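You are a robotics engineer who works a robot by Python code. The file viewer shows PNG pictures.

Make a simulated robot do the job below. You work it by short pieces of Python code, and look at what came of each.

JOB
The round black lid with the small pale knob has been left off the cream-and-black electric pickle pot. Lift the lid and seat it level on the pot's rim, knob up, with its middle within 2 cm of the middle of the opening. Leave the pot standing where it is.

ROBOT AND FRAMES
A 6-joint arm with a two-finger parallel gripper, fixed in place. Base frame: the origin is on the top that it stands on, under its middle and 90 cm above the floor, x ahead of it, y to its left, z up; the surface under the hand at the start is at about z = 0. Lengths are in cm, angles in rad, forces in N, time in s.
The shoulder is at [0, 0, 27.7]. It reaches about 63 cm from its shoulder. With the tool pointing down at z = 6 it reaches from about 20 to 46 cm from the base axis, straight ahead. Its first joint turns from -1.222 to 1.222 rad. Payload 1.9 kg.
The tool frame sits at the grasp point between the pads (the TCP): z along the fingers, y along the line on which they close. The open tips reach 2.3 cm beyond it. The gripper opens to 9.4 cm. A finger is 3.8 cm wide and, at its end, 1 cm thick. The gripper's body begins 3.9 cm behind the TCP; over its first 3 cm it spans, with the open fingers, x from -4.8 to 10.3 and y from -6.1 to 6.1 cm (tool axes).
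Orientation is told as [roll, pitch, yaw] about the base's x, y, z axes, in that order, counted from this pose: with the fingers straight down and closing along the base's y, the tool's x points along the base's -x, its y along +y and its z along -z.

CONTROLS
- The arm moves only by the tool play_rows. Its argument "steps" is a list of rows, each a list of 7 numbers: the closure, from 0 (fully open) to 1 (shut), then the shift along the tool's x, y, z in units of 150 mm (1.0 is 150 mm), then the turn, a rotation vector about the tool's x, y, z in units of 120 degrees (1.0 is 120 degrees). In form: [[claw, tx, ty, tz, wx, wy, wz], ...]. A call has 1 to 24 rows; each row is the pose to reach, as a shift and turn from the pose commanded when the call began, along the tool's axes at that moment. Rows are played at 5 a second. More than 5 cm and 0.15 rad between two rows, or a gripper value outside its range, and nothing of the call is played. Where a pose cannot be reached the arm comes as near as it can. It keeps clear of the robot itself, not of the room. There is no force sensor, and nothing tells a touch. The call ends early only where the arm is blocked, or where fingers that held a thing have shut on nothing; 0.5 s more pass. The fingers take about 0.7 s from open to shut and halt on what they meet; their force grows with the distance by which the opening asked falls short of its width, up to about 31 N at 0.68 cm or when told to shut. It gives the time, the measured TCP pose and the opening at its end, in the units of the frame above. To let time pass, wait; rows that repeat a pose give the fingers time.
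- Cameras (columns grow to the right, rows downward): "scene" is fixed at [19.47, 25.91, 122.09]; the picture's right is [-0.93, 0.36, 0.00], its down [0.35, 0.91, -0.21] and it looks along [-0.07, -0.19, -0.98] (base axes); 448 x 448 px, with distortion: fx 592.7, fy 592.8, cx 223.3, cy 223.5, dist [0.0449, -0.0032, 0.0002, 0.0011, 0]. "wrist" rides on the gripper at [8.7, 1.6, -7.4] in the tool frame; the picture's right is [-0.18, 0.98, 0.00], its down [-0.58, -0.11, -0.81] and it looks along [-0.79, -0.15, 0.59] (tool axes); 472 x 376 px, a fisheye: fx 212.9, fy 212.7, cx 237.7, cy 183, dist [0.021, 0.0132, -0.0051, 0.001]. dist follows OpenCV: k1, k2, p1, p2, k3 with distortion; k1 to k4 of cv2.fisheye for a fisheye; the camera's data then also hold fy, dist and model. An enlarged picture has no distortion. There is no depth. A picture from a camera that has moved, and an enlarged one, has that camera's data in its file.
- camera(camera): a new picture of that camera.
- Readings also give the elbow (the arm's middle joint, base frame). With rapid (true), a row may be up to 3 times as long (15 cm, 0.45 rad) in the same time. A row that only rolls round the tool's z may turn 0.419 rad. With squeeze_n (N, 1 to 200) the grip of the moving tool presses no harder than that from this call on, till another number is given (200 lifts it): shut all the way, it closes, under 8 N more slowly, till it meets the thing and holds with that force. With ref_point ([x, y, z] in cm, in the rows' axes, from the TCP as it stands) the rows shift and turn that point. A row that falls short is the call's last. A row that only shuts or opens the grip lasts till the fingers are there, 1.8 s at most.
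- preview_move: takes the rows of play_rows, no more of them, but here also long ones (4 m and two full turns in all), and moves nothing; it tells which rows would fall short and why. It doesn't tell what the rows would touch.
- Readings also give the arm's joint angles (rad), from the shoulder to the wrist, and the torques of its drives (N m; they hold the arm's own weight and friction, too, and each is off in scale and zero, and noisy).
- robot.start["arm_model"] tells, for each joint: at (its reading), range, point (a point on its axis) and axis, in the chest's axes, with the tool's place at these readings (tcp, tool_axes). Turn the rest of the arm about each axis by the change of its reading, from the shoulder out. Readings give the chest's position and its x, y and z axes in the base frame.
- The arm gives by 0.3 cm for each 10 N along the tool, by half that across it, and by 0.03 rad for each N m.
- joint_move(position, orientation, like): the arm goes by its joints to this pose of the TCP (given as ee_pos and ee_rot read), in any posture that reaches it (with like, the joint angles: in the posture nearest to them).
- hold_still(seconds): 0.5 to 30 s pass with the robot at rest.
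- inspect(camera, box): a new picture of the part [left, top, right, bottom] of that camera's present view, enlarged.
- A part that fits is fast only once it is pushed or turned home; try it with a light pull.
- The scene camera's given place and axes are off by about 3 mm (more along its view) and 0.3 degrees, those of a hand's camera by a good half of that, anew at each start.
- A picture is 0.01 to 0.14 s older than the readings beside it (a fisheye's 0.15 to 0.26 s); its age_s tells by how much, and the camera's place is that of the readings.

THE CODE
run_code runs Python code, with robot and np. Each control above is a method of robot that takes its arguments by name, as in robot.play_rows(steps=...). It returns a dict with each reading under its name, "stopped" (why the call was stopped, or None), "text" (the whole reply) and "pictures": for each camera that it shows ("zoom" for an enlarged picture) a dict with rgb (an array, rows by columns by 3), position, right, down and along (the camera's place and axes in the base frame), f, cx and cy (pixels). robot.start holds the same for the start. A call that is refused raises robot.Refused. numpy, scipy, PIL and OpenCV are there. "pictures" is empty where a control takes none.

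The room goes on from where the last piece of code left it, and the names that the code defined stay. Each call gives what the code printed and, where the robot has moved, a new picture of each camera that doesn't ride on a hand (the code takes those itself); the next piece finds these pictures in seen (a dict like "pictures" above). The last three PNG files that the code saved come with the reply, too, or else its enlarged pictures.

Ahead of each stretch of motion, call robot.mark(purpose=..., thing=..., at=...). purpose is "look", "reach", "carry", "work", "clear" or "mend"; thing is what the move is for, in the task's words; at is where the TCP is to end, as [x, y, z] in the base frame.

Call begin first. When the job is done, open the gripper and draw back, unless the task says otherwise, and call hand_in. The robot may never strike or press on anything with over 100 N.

Request:
begin()

```text
The code runs in /workdir/runs/start0.
clock: 0.0
ee_pos: [23.57, -9.68, 27.9]
ee_rot: [0.0, -0.003, 0.002]
width: 9.41
joint angles: [0.389, 0.166, 0.0, 1.934, -0.337, 1.222, -0.726]
joint torques: [0.33, -4.37, 0.34, -2.68, -0.07, -0.03, -0.01]
elbow: [6.16, -2.54, 52.84]
chest position: [-0.06, -0.03, 27.66]
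chest axes: [[1.0, 0.0, 0.0], [0.0, 1.0, 0.0], [0.0, 0.0, 1.0]]
at 0 s; pictures: scene
```

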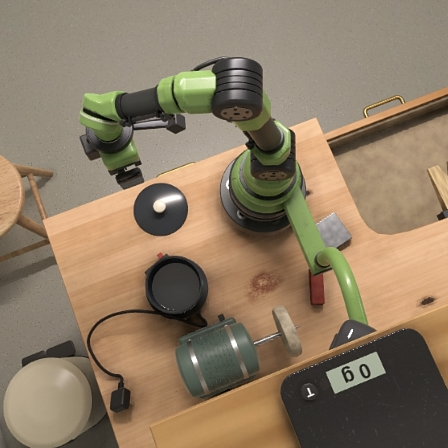

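```python
import json
from PIL import Image
for k,v in robot.start.items():
    if k!='pictures': print(k, v)
for k,p in robot.start['pictures'].items():
    print(k,{a:b for a,b in p.items() if a!='rgb'})
z1=robot.inspect(camera='scene',box=[110,170,230,330])
print(z1['text'])
w=robot.camera(camera='wrist')
print(w['text'])
print({a:b for a,b in w['pictures']['wrist'].items() if a!='rgb'})
Image.fromarray(z1['pictures']['zoom']['rgb']).save('z1.png')
Image.fromarray(w['pictures']['wrist']['rgb']).resize((944,752),Image.LANCZOS).save('w.png')
```

```text
stopped None
text clock: 0.0
ee_pos: [23.57, -9.68, 27.9]
ee_rot: [0.0, -0.003, 0.002]
width: 9.41
joint angles: [0.389, 0.166, 0.0, 1.934, -0.337, 1.222, -0.726]
joint torques: [0.33, -4.37, 0.34, -2.68, -0.07, -0.03, -0.01]
elbow: [6.16, -2.54, 52.84]
chest position: [-0.06, -0.03, 27.66]
chest axes: [[1.0, 0.0, 0.0], [0.0, 1.0, 0.0], [0.0, 0.0, 1.0]]
clock 0.0
ee_pos [23.57, -9.68, 27.9]
ee_rot [0.0, -0.003, 0.002]
width 9.41
joint angles [0.389, 0.166, 0.0, 1.934, -0.337, 1.222, -0.726]
joint torques [0.33, -4.37, 0.34, -2.68, -0.07, -0.03, -0.01]
elbow [6.16, -2.54, 52.84]
chest position [-0.06, -0.03, 27.66]
chest axes [[1.0, 0.0, 0.0], [0.0, 1.0, 0.0], [0.0, 0.0, 1.0]]
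arm_model {'at': [0.38991, 0.16598, 0.0, 1.93435, -0.33685, 1.22156, -0.72676], 'range': [[-1.18682, 1.18682], [-1.46608, 2.05949], [0.0, 0.0], [0.03491, 2.56563], [-2.86234, 2.86234], [-2.86234, 2.86234], [-3.00197, 3.00197]], 'point': [[0.0, 0.0, -10.7], [0.0, 0.0, 0.0], [1.18, -0.49, 7.62], [6.16, -2.53, 25.01], [12.47, -5.12, 23.83], [23.45, -9.64, 16.88], [23.46, -9.64, 10.88]], 'axis': [[0.0, 0.0, -1.0], [0.3801, 0.925, 0.0], [0.0, 0.0, 0.0], [0.3801, 0.925, 0.0], [0.7982, -0.328, -0.5052], [0.5761, 0.6468, -0.4997], [0.0017, -0.0007, -1.0]], 'slides': [False, False, False, False, False, False, False], 'tcp': [23.48, -9.65, 0.18], 'tool_axes': [[-1.0, -0.0001, -0.0017], [-0.0001, 1.0, -0.0007], [0.0017, -0.0007, -1.0]]}
scene {'position': array([ 19.47,  25.91, 122.09]), 'right': array([-0.9322,  0.3618,  0.    ]), 'down': array([ 0.354 ,  0.9121, -0.2066]), 'along': array([-0.0747, -0.1926, -0.9784]), 'f': 592.7, 'cx': 223.3, 'cy': 223.5, 'fy': 592.8, 'dist': array([ 0.0449, -0.0032,  0.0002,  0.0011,  0.    ]), 'model': 'radial', 'age_s': 0.068}
wrist {'position': array([14.91, -8.01, 35.23]), 'right': array([1.841e-01, 9.829e-01, 4.000e-04]), 'down': array([ 0.5806, -0.1091,  0.8069]), 'along': array([ 0.7931, -0.1482, -0.5907]), 'f': 212.9, 'cx': 237.7, 'cy': 183.0, 'fy': 212.7, 'dist': array([ 0.021 ,  0.0132, -0.0051,  0.001 ]), 'model': 'fisheye', 'age_s': 0.181}
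2.80 times; it has an f, cx and cy of its own
taken
{'position': array([14.91, -8.01, 35.23]), 'right': array([1.841e-01, 9.829e-01, 4.000e-04]), 'down': array([ 0.5806, -0.1091,  0.8069]), 'along': array([ 0.7931, -0.1482, -0.5907]), 'f': 212.9, 'cx': 237.7, 'cy': 183.0, 'fy': 212.7, 'dist': array([ 0.021 ,  0.0132, -0.0051,  0.001 ]), 'model': 'fisheye', 'age_s': 0.181}
at 0 s; pictures: z1.png, w.png
```

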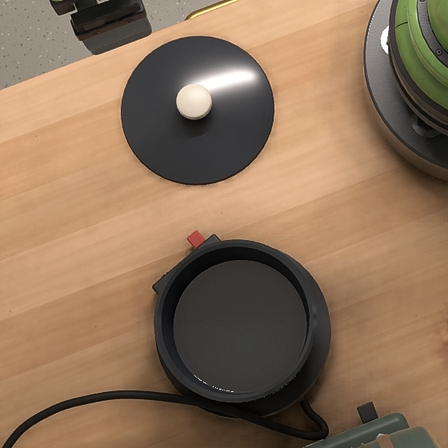

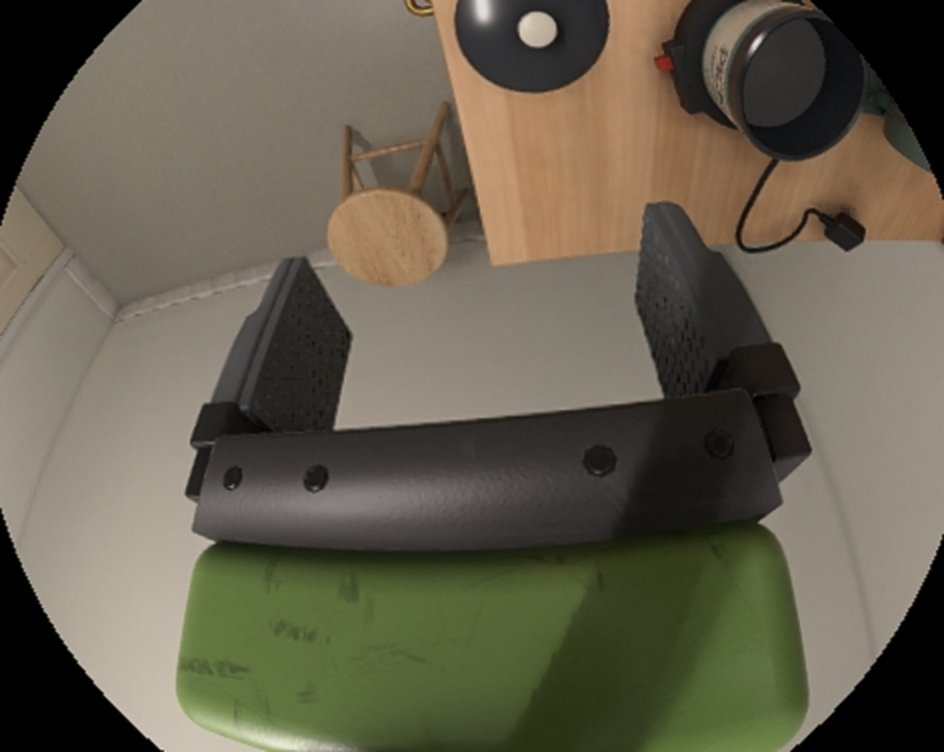

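```python
W0=w['pictures']['wrist']
def zoom(cam,box):
    r=robot.inspect(camera=cam,box=box)
    p=r['pictures']['zoom']
    print(r['text'], p['rgb'].shape,{a:b for a,b in p.items() if a!='rgb'})
    return p
def save(p,name,s=2):
    im=Image.fromarray(p['rgb']); im.resize((im.width*s,im.height*s),Image.LANCZOS).save(name)
sl=zoom('scene',[124,172,198,246])
sp=zoom('scene',[138,248,216,326])
save(sl,'sl.png');save(sp,'sp.png')
```

```text
6.06 times; it has an f, cx and cy of its own (448, 448, 3) {'position': array([ 19.47,  25.91, 122.09]), 'right': array([-0.9322,  0.3618,  0.    ]), 'down': array([ 0.354 ,  0.9121, -0.2066]), 'along': array([-0.0747, -0.1926, -0.9784]), 'f': 3590.3, 'cx': 601.0, 'cy': 311.5, 'age_s': 0.068}
5.75 times; it has an f, cx and cy of its own (448, 448, 3) {'position': array([ 19.47,  25.91, 122.09]), 'right': array([-0.9322,  0.3618,  0.    ]), 'down': array([ 0.354 ,  0.9121, -0.2066]), 'along': array([-0.0747, -0.1926, -0.9784]), 'f': 3405.8, 'cx': 489.8, 'cy': -140.3, 'age_s': 0.068}
at 0 s; pictures: sl.png, sp.png
```

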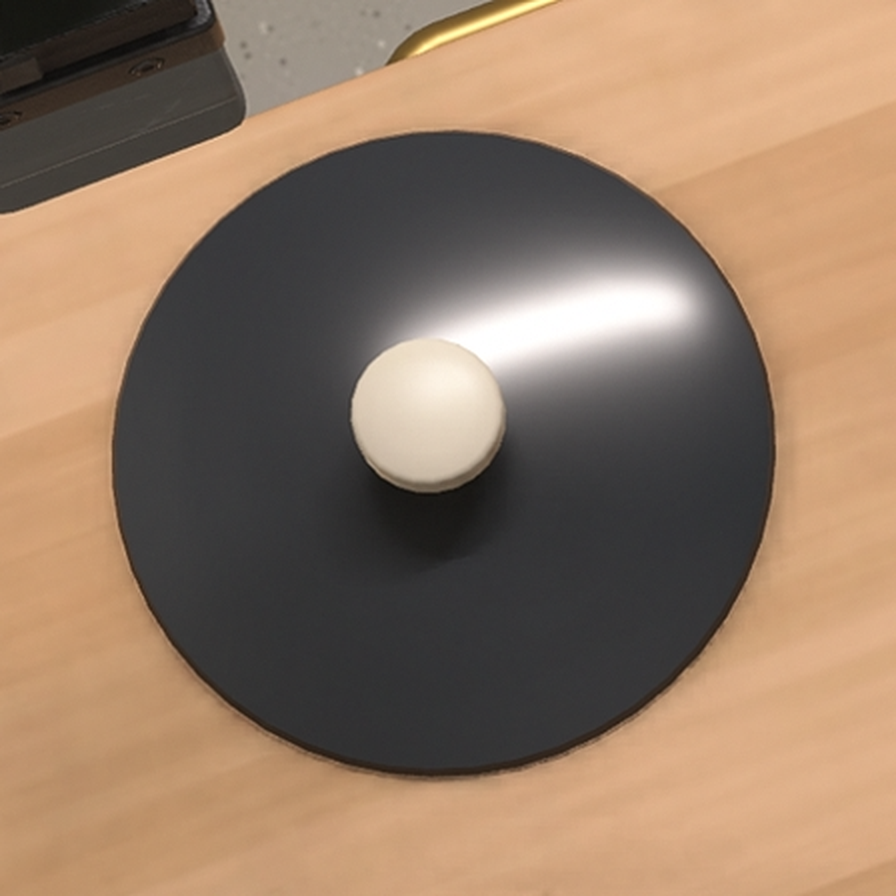

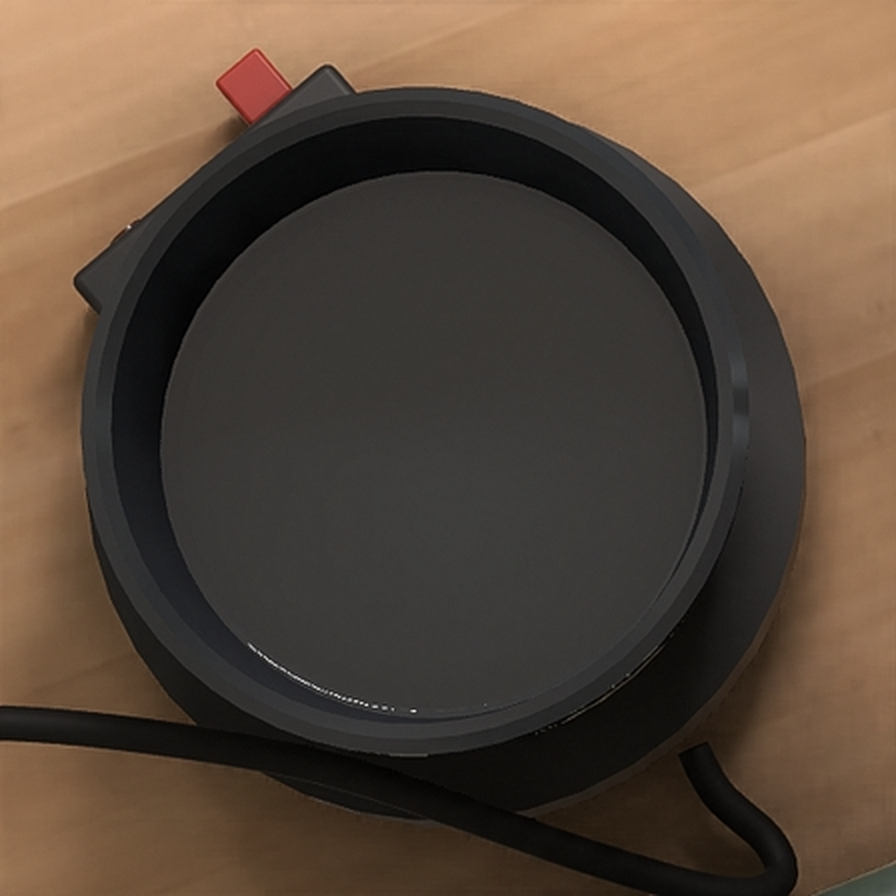

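```python
wl=zoom('wrist',[220,0,315,70])
wp=zoom('wrist',[320,0,445,95])
save(wl,'wl.png');save(wp,'wp.png')
```

```text
3.63 times; it has an f, cx and cy of its own (472, 472, 3) {'position': array([14.91, -8.01, 35.23]), 'right': array([1.841e-01, 9.829e-01, 4.000e-04]), 'down': array([ 0.5806, -0.1091,  0.8069]), 'along': array([ 0.7931, -0.1482, -0.5907]), 'f': 772.6, 'cx': 84.0, 'cy': 920.8, 'age_s': 0.181}
1.29 times; it has an f, cx and cy of its own (472, 472, 3) {'position': array([14.91, -8.01, 35.23]), 'right': array([1.841e-01, 9.829e-01, 4.000e-04]), 'down': array([ 0.5806, -0.1091,  0.8069]), 'along': array([ 0.7931, -0.1482, -0.5907]), 'f': 275.2, 'cx': -118.4, 'cy': 590.0, 'age_s': 0.181}
at 0 s; pictures: wl.png, wp.png
```

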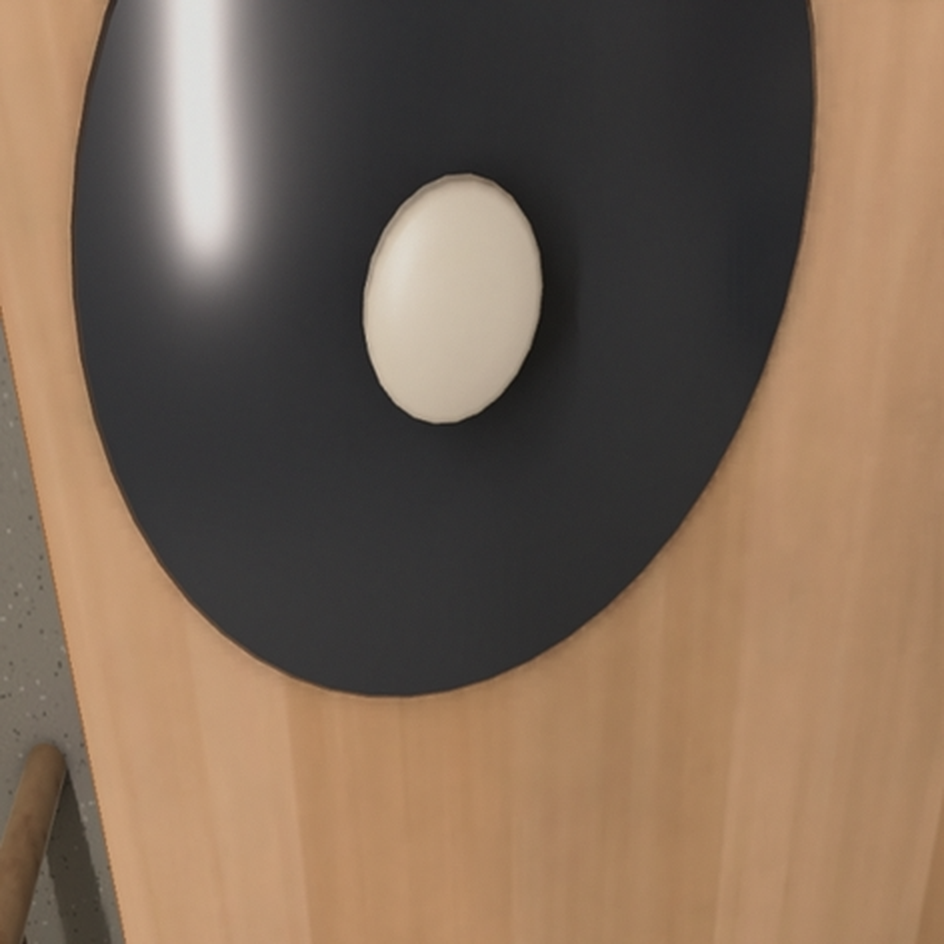

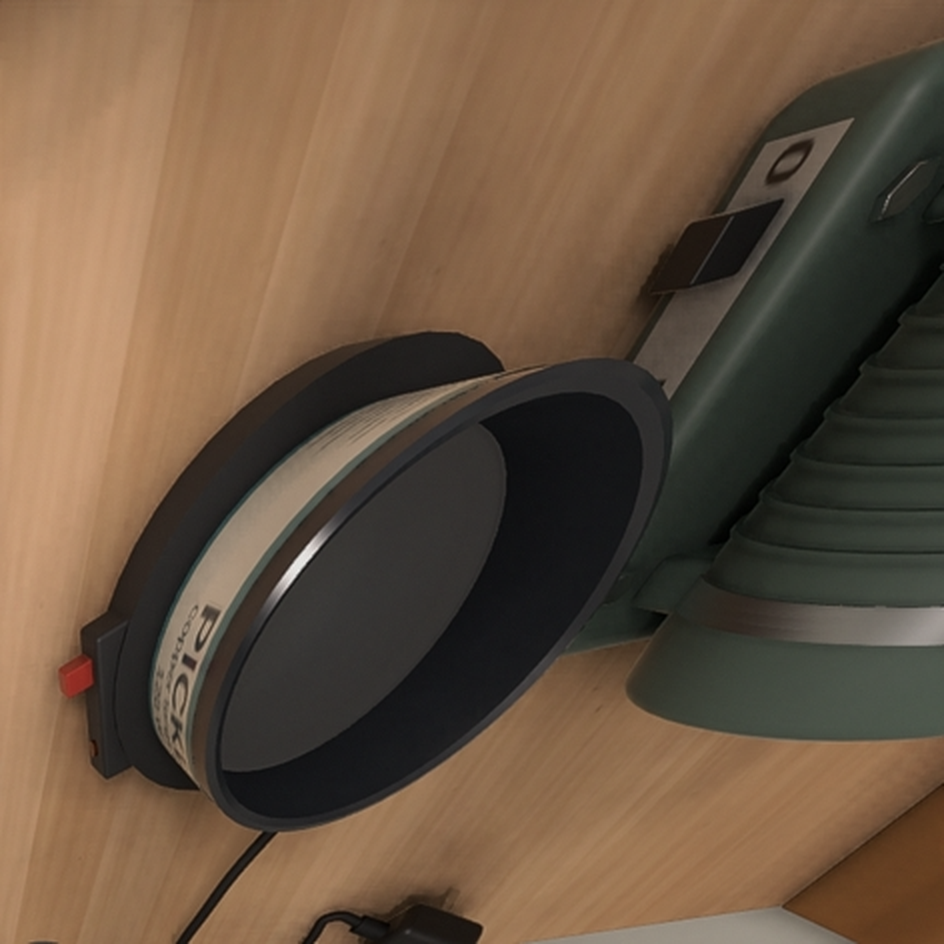

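```python
import cv2
from scipy.optimize import least_squares
def ray(p,u,v):
    d=p['along']+p['right']*(u-p['cx'])/p['f']+p['down']*(v-p['cy'])/p['f']
    return d/np.linalg.norm(d)
def onz(p,u,v,z):
    d=ray(p,u,v); return p['position']+d*(z-p['position'][2])/d[2]
def proj(p,X):
    X=np.atleast_2d(X)-p['position']
    return np.c_[p['cx']+p['f']*(X@p['right'])/(X@p['along']),p['cy']+p['f']*(X@p['down'])/(X@p['along'])]
def circ(P):
    P=np.array(P)[:,:2]; A=np.c_[2*P,np.ones(len(P))]; s=np.linalg.lstsq(A,(P**2).sum(1),rcond=None)[0]
    r=np.sqrt(s[2]+s[0]**2+s[1]**2); return np.round([s[0],s[1],r,np.std(np.linalg.norm(P-s[:2],axis=1))],2)
def contour(mask,seed):
    n,l=cv2.connectedComponents(mask.astype(np.uint8)); m=(l==l[seed[1],seed[0]]).astype(np.uint8)
    c=max(cv2.findContours(m,cv2.RETR_EXTERNAL,cv2.CHAIN_APPROX_NONE)[0],key=len)[:,0]
    h,w_=mask.shape
    return c[(c[:,0]>1)&(c[:,1]>1)&(c[:,0]<w_-2)&(c[:,1]<h-2)]
def rb(p): a=p['rgb'].astype(int); return a[...,0]-a[...,2]
h=lambda L:(np.array(L)+.5)/2-.5
c_sl=contour(sl['rgb'][...,0]<130,(220,330))
c_wl=contour(wl['rgb'][...,0]<110,(220,300)); c_wl=c_wl[~((c_wl[:,0]>60)&(c_wl[:,0]<150)&(c_wl[:,1]<170))]
k_s=h([(351,415),(428,338),(506,418),(430,492),(373,361),(373,468),(484,470),(483,361)])
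k_w=contour(wl['rgb'][...,0]>110,(225,150))
r_s=h([(415,117),(111,425),(719,420),(415,725)])
r_w=h([(587,392),(642,450),(218,765),(280,817),(480,421)])
for name,a,pa,b,pb,zs in [('lid',c_sl,sl,c_wl,wl,[0,.5,1,1.5,2]),('knob',k_s,sl,k_w,wl,[2,3,3.5,4,4.5,5]),('rim',r_s,sp,r_w,wp,[8,9,10,11,12,13])]:
    for z in zs:
        print(name,z,circ([onz(pa,*q,z) for q in a]),circ([onz(pb,*q,z) for q in b]))
```

```text
lid 0 [ 2.14e+01 -5.78e+00  5.79e+00  2.00e-02] [ 2.071e+01 -4.730e+00  5.830e+00  1.000e-02]
lid 0.5 [ 2.139e+01 -5.650e+00  5.760e+00  2.000e-02] [ 2.063e+01 -4.780e+00  5.740e+00  1.000e-02]
lid 1 [ 2.138e+01 -5.520e+00  5.740e+00  2.000e-02] [ 2.055e+01 -4.820e+00  5.660e+00  1.000e-02]
lid 1.5 [ 2.137e+01 -5.390e+00  5.720e+00  2.000e-02] [ 2.047e+01 -4.870e+00  5.580e+00  1.000e-02]
lid 2 [ 2.137e+01 -5.260e+00  5.690e+00  2.000e-02] [ 2.038e+01 -4.910e+00  5.500e+00  1.000e-02]
knob 2 [ 2.138e+01 -5.960e+00  1.350e+00  2.000e-02] [ 2.084e+01 -4.660e+00  1.350e+00  2.000e-02]
knob 3 [ 2.137e+01 -5.700e+00  1.340e+00  2.000e-02] [ 2.066e+01 -4.770e+00  1.310e+00  2.000e-02]
knob 3.5 [ 2.136e+01 -5.560e+00  1.330e+00  2.000e-02] [ 2.058e+01 -4.820e+00  1.290e+00  2.000e-02]
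knob 4 [ 2.135e+01 -5.430e+00  1.330e+00  2.000e-02] [ 2.049e+01 -4.870e+00  1.270e+00  2.000e-02]
knob 4.5 [ 2.134e+01 -5.300e+00  1.320e+00  2.000e-02] [ 2.04e+01 -4.92e+00  1.25e+00  2.00e-02]
knob 5 [ 2.133e+01 -5.170e+00  1.310e+00  2.000e-02] [ 2.031e+01 -4.970e+00  1.230e+00  2.000e-02]
rim 8 [23.91 11.17  5.09  0.  ] [23.82 13.7   5.39  0.04]
rim 9 [23.87 11.3   5.05  0.  ] [23.49 12.9   5.19  0.04]
rim 10 [23.83 11.43  5.01  0.  ] [23.16 12.1   5.    0.04]
rim 11 [23.8  11.56  4.96  0.  ] [22.84 11.3   4.8   0.04]
rim 12 [23.76 11.69  4.92  0.  ] [22.51 10.51  4.6   0.03]
rim 13 [23.72 11.82  4.87  0.  ] [22.18  9.71  4.4   0.03]
at 0 s; pictures: none, as the robot has not moved
```

```python
np.set_printoptions(suppress=True,precision=3)
from scipy.spatial.transform import Rotation as Rot
R0=np.diag([-1.,1,-1])
def Rof(rpy): return Rot.from_euler('xyz',rpy).as_matrix()@R0
state=robot.start
def rows(pts,st=None):
    st=st or state
    p0=np.array(st['ee_pos']); Rc=Rof(st['ee_rot']); out=[]
    for c,p,rpy in pts:
        t=Rc.T@(np.array(p)-p0)/15
        wv=np.zeros(3) if rpy is None else Rot.from_matrix(Rc.T@Rof(rpy)).as_rotvec()/np.radians(120)
        out.append([float(c)]+[float(x) for x in t]+[float(x) for x in wv])
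    return out
pv=robot.preview_move(steps=rows([(.4,[20.7,-4.85,9],[0,0,0]),(.4,[20.7,-4.85,4],[0,0,0]),(1,[20.7,-4.85,17],[0,0,0]),(1,[23.2,12.2,17],[0,0,0]),(1,[23.2,12.2,13.3],[0,0,0]),(0,[23.2,12.2,25],[0,0,0])]))
print(pv['text'])
sb=zoom('scene',[210,135,320,245])
im=cv2.resize(sb['rgb'],None,fx=2,fy=2,interpolation=cv2.INTER_CUBIC)
th=np.linspace(0,2*np.pi,90)
def ring(c,r): return np.c_[c[0]+r*np.cos(th),c[1]+r*np.sin(th),np.full_like(th,c[2])]
def draw(im,p,X,col,s=2):
    for q in proj(p,X): cv2.circle(im,tuple(int(round(a)) for a in (q+.5)*s-.5),1,col,-1)
draw(im,sb,ring([0,0,0],9.5),(255,0,0))
draw(im,sb,ring([0.75,-.88,0],9.5),(0,0,255))
Image.fromarray(im).save('sb.png')
```

```text
every row is in reach
4.08 times; it has an f, cx and cy of its own (448, 448, 3) {'position': array([ 19.47,  25.91, 122.09]), 'right': array([-0.932,  0.362,  0.   ]), 'down': array([ 0.354,  0.912, -0.207]), 'along': array([-0.075, -0.193, -0.978]), 'f': 2417.1, 'cx': 54.1, 'cy': 360.3, 'age_s': 0.068}
at 0 s; pictures: scene, sb.png
```

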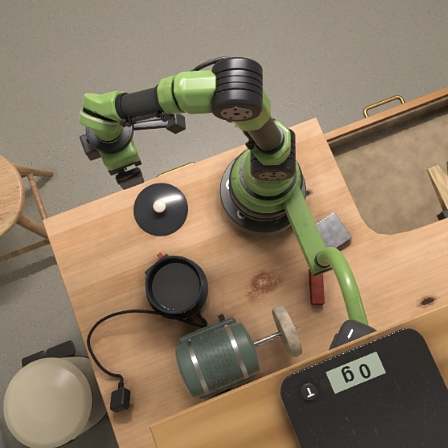

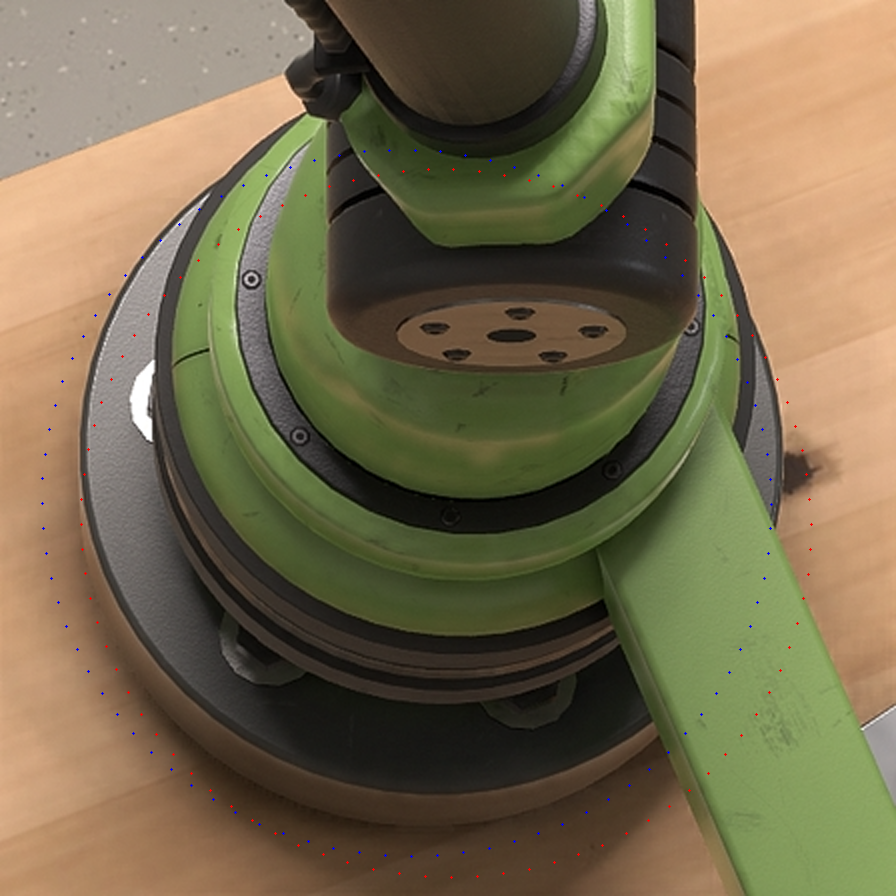

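```python
def ease(n): t=np.arange(1,n+1)/n; return t*t*(3-2*t)
robot.mark(purpose='reach',thing='lid knob',at=[20.8,-4.8,4.2])
p0=np.array(state['ee_pos']); p1=np.array([20.8,-4.8,8.5])
state=robot.play_rows(steps=rows([(.42*s,p0+(p1-p0)*np.array([min(1,s*1.15),min(1,s*1.15),s]),[0,0,0]) for s in ease(9)]))
print(state['text'])
W1=robot.camera(camera='wrist')['pictures']['wrist']
save(W1,'w.png')
```

```text
clock: 2.4
ee_pos: [20.8, -4.59, 8.42]
ee_rot: [0.001, 0.002, 0.0]
width: 5.61
joint angles: [0.22, 0.724, 0.0, 2.421, -0.105, 0.0, -0.113]
joint torques: [0.51, -4.64, 0.35, -0.47, -0.06, -0.11, 0.05]
elbow: [18.42, -4.11, 45.52]
joints allow a turn about the tool's z of: [5.934, -5.585]
chest position: [-0.06, -0.03, 27.66]
chest axes: [[1.0, 0.0, 0.0], [0.0, 1.0, 0.0], [0.0, 0.0, 1.0]]
at 2 s; pictures: scene, w.png
```

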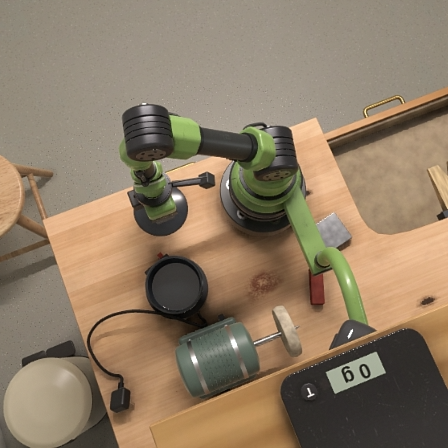

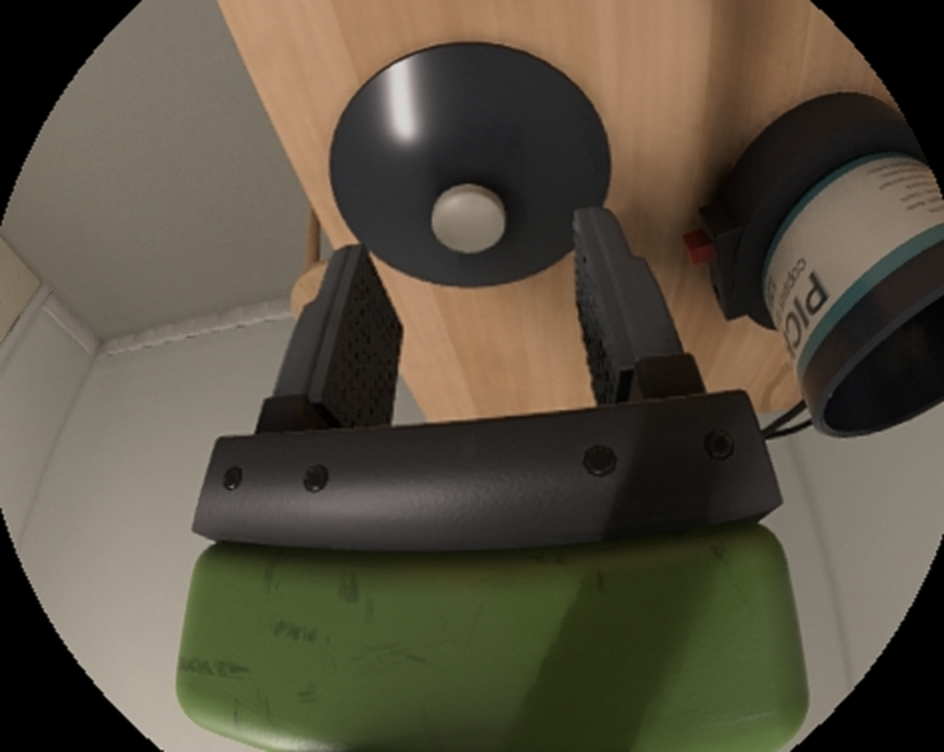

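```python
wl2=zoom('wrist',[160,12,312,150])
wk2=zoom('wrist',[202,72,266,136])
wp2=zoom('wrist',[385,110,472,230])
save(wl2,'wl.png');save(wk2,'wk.png');save(wp2,'wp.png')
```

```text
2.34 times; it has an f, cx and cy of its own (472, 472, 3) {'position': array([12.12, -2.86, 15.9 ]), 'right': array([0.183, 0.983, 0.001]), 'down': array([ 0.583, -0.11 ,  0.805]), 'along': array([ 0.792, -0.147, -0.593]), 'f': 499.2, 'cx': 241.5, 'cy': 541.1, 'age_s': 0.172}
6.30 times; it has an f, cx and cy of its own (472, 472, 3) {'position': array([12.12, -2.86, 15.9 ]), 'right': array([0.183, 0.983, 0.001]), 'down': array([ 0.583, -0.11 ,  0.805]), 'along': array([ 0.792, -0.147, -0.593]), 'f': 1342.0, 'cx': 261.9, 'cy': 773.0, 'age_s': 0.172}
2.00 times; it has an f, cx and cy of its own (472, 472, 3) {'position': array([12.12, -2.86, 15.9 ]), 'right': array([0.183, 0.983, 0.001]), 'down': array([ 0.583, -0.11 ,  0.805]), 'along': array([ 0.792, -0.147, -0.593]), 'f': 426.6, 'cx': -348.0, 'cy': 284.5, 'age_s': 0.172}
at 2 s; pictures: wl.png, wk.png, wp.png
```

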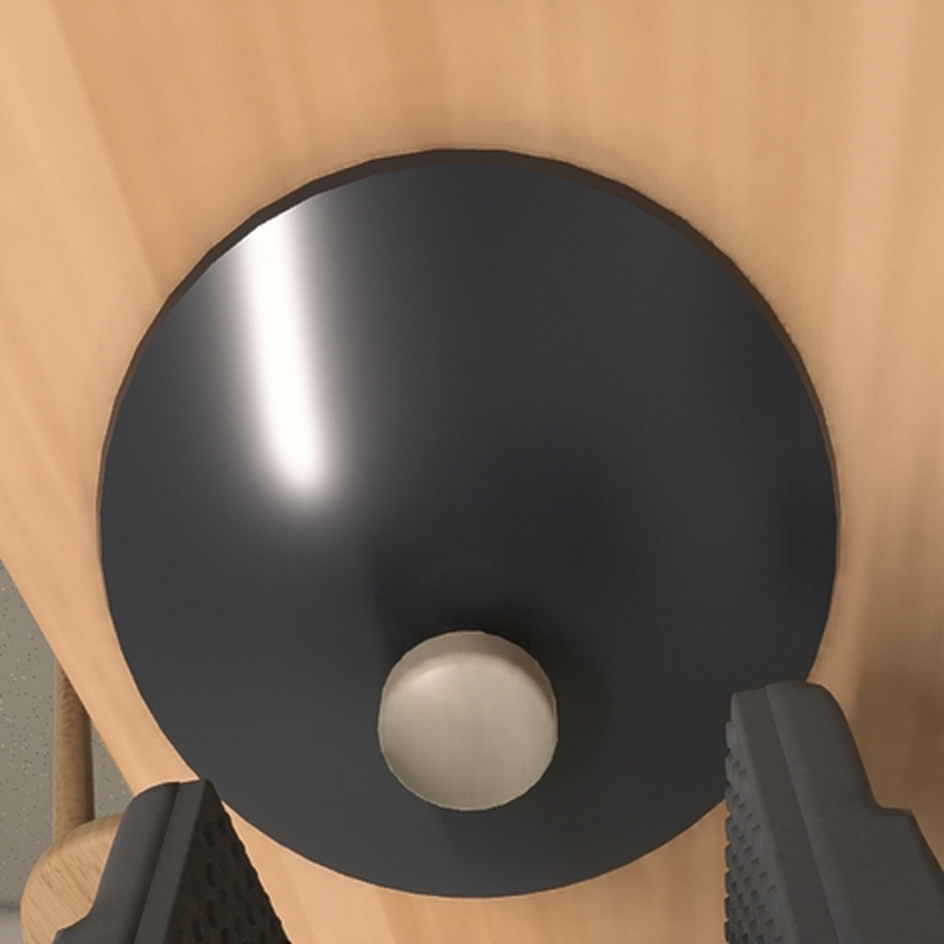

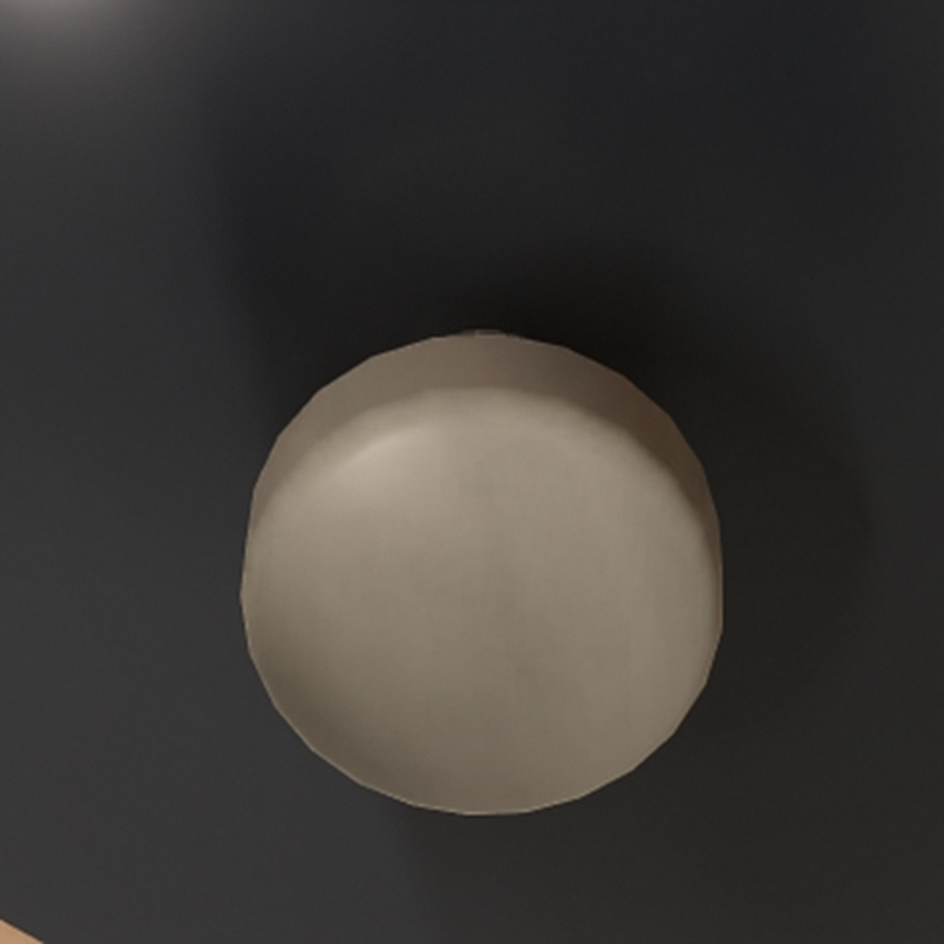

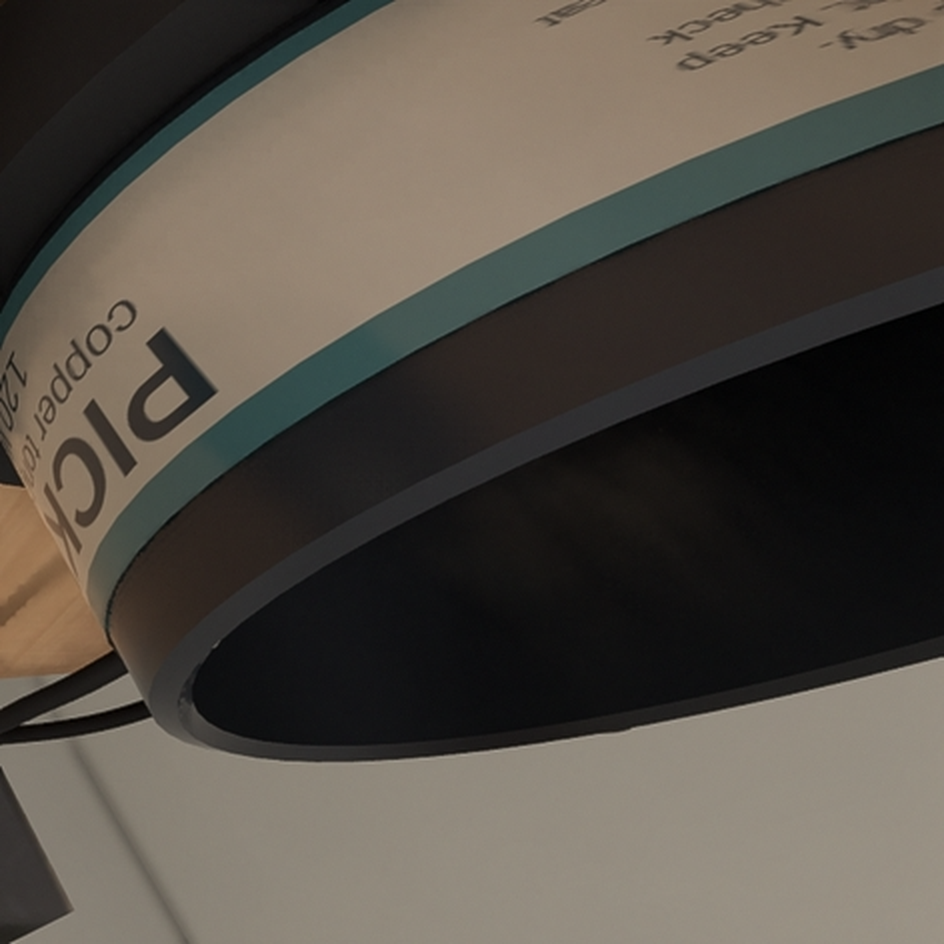

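```python
lid_top2=h([(470,166),(300,205),(103,520),(835,530),(470,897),(180,760),(300,855),(700,818),(812,670)])
lid_bot2=h([(470,149),(300,187),(640,192),(170,297),(780,325)])
kt=h([(478,388),(242,595),(722,620),(480,815),(315,750),(632,770),(675,733),(360,783)])
kb=h([(480,334),(370,357),(317,393),(278,437),(570,349),(627,378),(671,418),(704,469),(254,490)])
r_w2=h([(193,692),(240,618),(400,519),(600,425),(800,348),(940,303),(300,744),(400,745),(600,714),(800,671),(930,638)])
for z in [0,.3,.6,.9,1.2]:
    print('lid',z,circ([onz(wl,*q,z) for q in c_wl]),circ([onz(wl2,*q,z) for q in lid_top2]),circ([onz(wl2,*q,z) for q in lid_bot2]))
for z in [2.4,2.7,3,3.3,3.6,3.9]:
    print('knob',z,circ([onz(wl,*q,z) for q in k_w]),circ([onz(wk2,*q,z) for q in kt]),circ([onz(wk2,*q,z) for q in kb]))
for z in [9.4,9.6,9.8,10,10.2]:
    print('rim',z,circ([onz(wp,*q,z) for q in r_w]),circ([onz(wp2,*q,z) for q in r_w2]))
print(robot.preview_move(steps=rows([(.42,[20.7,-4.8,6],[0,0,0]),(.42,[20.7,-4.8,4.2],[0,0,0])]))['text'])
```

```text
lid 0 [20.71 -4.73  5.83  0.01] [20.94 -4.72  5.89  0.03] [20.74 -4.68  5.85  0.  ]
lid 0.3 [20.66 -4.76  5.78  0.01] [20.78 -4.69  5.78  0.02] [20.58 -4.65  5.74  0.  ]
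lid 0.6 [20.61 -4.78  5.73  0.01] [20.61 -4.65  5.67  0.02] [20.41 -4.61  5.63  0.  ]
lid 0.9 [20.57 -4.81  5.68  0.01] [20.44 -4.62  5.56  0.02] [20.25 -4.58  5.52  0.  ]
lid 1.2 [20.52 -4.84  5.63  0.01] [20.28 -4.58  5.45  0.02] [20.09 -4.54  5.41  0.  ]
knob 2.4 [20.77 -4.7   1.34  0.02] [21.22 -4.78  1.39  0.01] [20.85 -4.7   1.34  0.  ]
knob 2.7 [20.72 -4.73  1.32  0.02] [21.02 -4.73  1.36  0.01] [20.66 -4.66  1.31  0.  ]
knob 3 [20.66 -4.77  1.31  0.02] [20.81 -4.69  1.33  0.01] [20.47 -4.62  1.28  0.  ]
knob 3.3 [20.61 -4.8   1.3   0.02] [20.61 -4.65  1.3   0.01] [20.27 -4.58  1.25  0.  ]
knob 3.6 [20.56 -4.83  1.29  0.02] [20.41 -4.61  1.27  0.01] [20.08 -4.54  1.22  0.  ]
knob 3.9 [20.5  -4.86  1.27  0.02] [20.21 -4.56  1.24  0.01] [19.88 -4.5   1.19  0.  ]
rim 9.4 [23.36 12.58  5.11  0.04] [24.13 13.61  5.41  0.05]
rim 9.6 [23.29 12.42  5.07  0.04] [23.76 13.11  5.24  0.05]
rim 9.8 [23.23 12.26  5.03  0.04] [23.39 12.6   5.07  0.05]
rim 10 [23.16 12.1   5.    0.04] [23.02 12.09  4.91  0.05]
rim 10.2 [23.1  11.94  4.96  0.04] [22.65 11.59  4.74  0.05]
every row is in reach
at 2 s; pictures: scene
```

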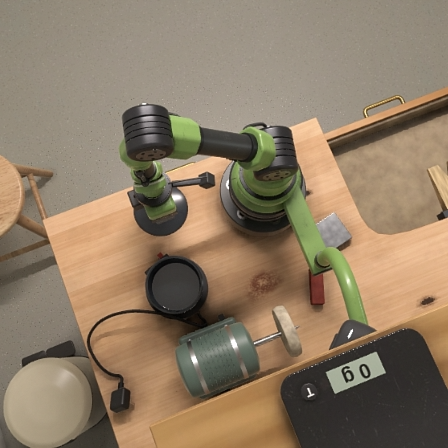

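```python
robot.mark(purpose='reach',thing='lid knob',at=[20.7,-4.65,4.2])
p0=np.array(state['ee_pos']); p1=np.array([20.7,-4.65,4.2])
state=robot.play_rows(steps=rows([(.42+.1*s,p0+(p1-p0)*s,None) for s in ease(4)]+[(1,p1,None)]),squeeze_n=22)
print(state['text'])
W2=robot.camera(camera='wrist')['pictures']['wrist']
save(W2,'w.png')
wk3=zoom('wrist',[170,90,310,230]); save(wk3,'wk.png')
```

```text
clock: 4.4
ee_pos: [20.58, -4.86, 4.33]
ee_rot: [0.003, 0.004, 0.0]
width: 2.5
joint angles: [0.232, 0.923, 0.0, 2.377, 0.035, -0.178, -0.178]
joint torques: [0.53, -5.45, 0.34, 0.03, -0.09, -0.01, 0.01]
elbow: [21.54, -5.09, 41.65]
joints allow a turn about the tool's z of: [3.142, -2.793]
chest position: [-0.06, -0.03, 27.66]
chest axes: [[1.0, 0.0, 0.0], [0.0, 1.0, 0.0], [0.0, 0.0, 1.0]]
3.05 times; it has an f, cx and cy of its own (472, 472, 3) {'position': array([11.92, -3.2 , 11.64]), 'right': array([0.184, 0.983, 0.001]), 'down': array([ 0.583, -0.11 ,  0.805]), 'along': array([ 0.791, -0.148, -0.593]), 'f': 650.3, 'cx': 227.4, 'cy': 317.5, 'age_s': 0.171}
at 4 s; pictures: scene, w.png, wk.png
```

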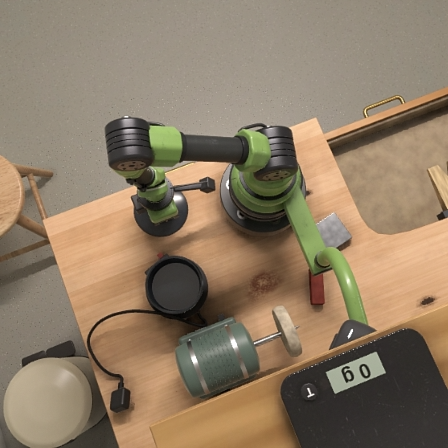

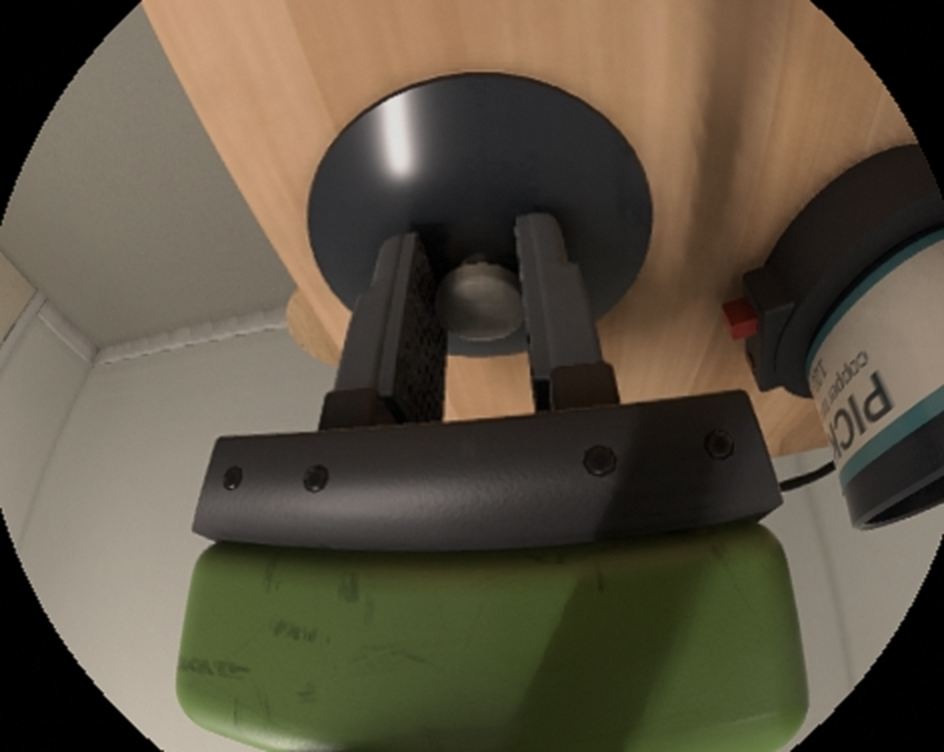

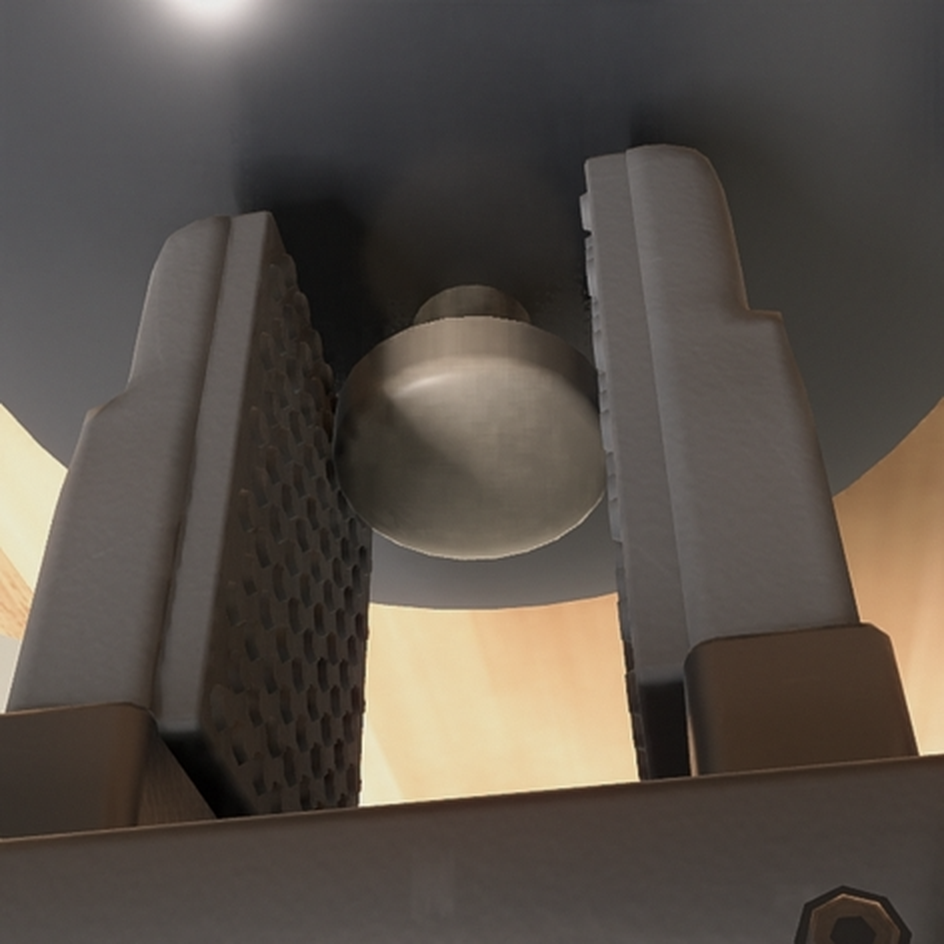

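```python
from scipy.interpolate import PchipInterpolator
def path(wps,n):
    wps=np.array(wps,float); d=np.r_[0,np.cumsum(np.linalg.norm(np.diff(wps,axis=0),axis=1))]
    return PchipInterpolator(d/d[-1],wps)(ease(n))
wl3=zoom('wrist',[145,25,335,190])
p0=np.array(state['ee_pos'])
P=path([p0,p0+[0,0,4],p0+[.2,.7,8.7],[21.3,-1.3,16.6],[22.1,4.5,18.2],[23.1,12.2,17.2]],14)
st=rows([(1,p,None) for p in P])
pv=robot.preview_move(steps=st); print(pv['text'])
if 'every row' in pv['text']:
    robot.mark(purpose='carry',thing='lid',at=[23.1,12.2,14.15])
    state=robot.play_rows(steps=st)
    print(state['text'])
    W3=robot.camera(camera='wrist')['pictures']['wrist']
    save(W3,'w.png')
    wl4=zoom('wrist',[145,0,335,190]); save(wl4,'wl.png')
    sp2=zoom('scene',[130,240,224,334]); save(sp2,'sp.png')
```

```text
1.89 times; it has an f, cx and cy of its own (472, 472, 3) {'position': array([11.92, -3.2 , 11.64]), 'right': array([0.184, 0.983, 0.001]), 'down': array([ 0.583, -0.11 ,  0.805]), 'along': array([ 0.791, -0.148, -0.593]), 'f': 403.4, 'cx': 229.1, 'cy': 426.0, 'age_s': 0.171}
every row is in reach
clock: 6.9
ee_pos: [21.56, 1.19, 17.52]
ee_rot: [-0.001, -0.003, 0.0]
width: 0.01
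joint angles: [-0.056, 0.323, 0.0, 2.361, -0.136, 0.527, -0.077]
joint torques: [-0.09, -4.62, 0.31, -1.29, -0.14, -0.11, 0.05]
elbow: [10.56, 0.54, 51.36]
joints allow a turn about the tool's z of: [2.967, -2.967]
chest position: [-0.06, -0.03, 27.66]
chest axes: [[1.0, 0.0, 0.0], [0.0, 1.0, 0.0], [0.0, 0.0, 1.0]]
stopped in row 8: the held thing left the tool; the commanded pose is now the measured one
1.74 times; it has an f, cx and cy of its own (472, 472, 3) {'position': array([12.95,  2.86, 25.05]), 'right': array([ 0.186,  0.983, -0.001]), 'down': array([ 0.58 , -0.108,  0.807]), 'along': array([ 0.793, -0.151, -0.59 ]), 'f': 370.9, 'cx': 229.1, 'cy': 457.8, 'age_s': 0.169}
4.77 times; it has an f, cx and cy of its own (448, 448, 3) {'position': array([ 19.47,  25.91, 122.09]), 'right': array([-0.932,  0.362,  0.   ]), 'down': array([ 0.354,  0.912, -0.207]), 'along': array([-0.075, -0.193, -0.978]), 'f': 2825.1, 'cx': 444.5, 'cy': -78.4, 'age_s': 0.056}
at 7 s; pictures: scene, w.png, wl.png, sp.png
```

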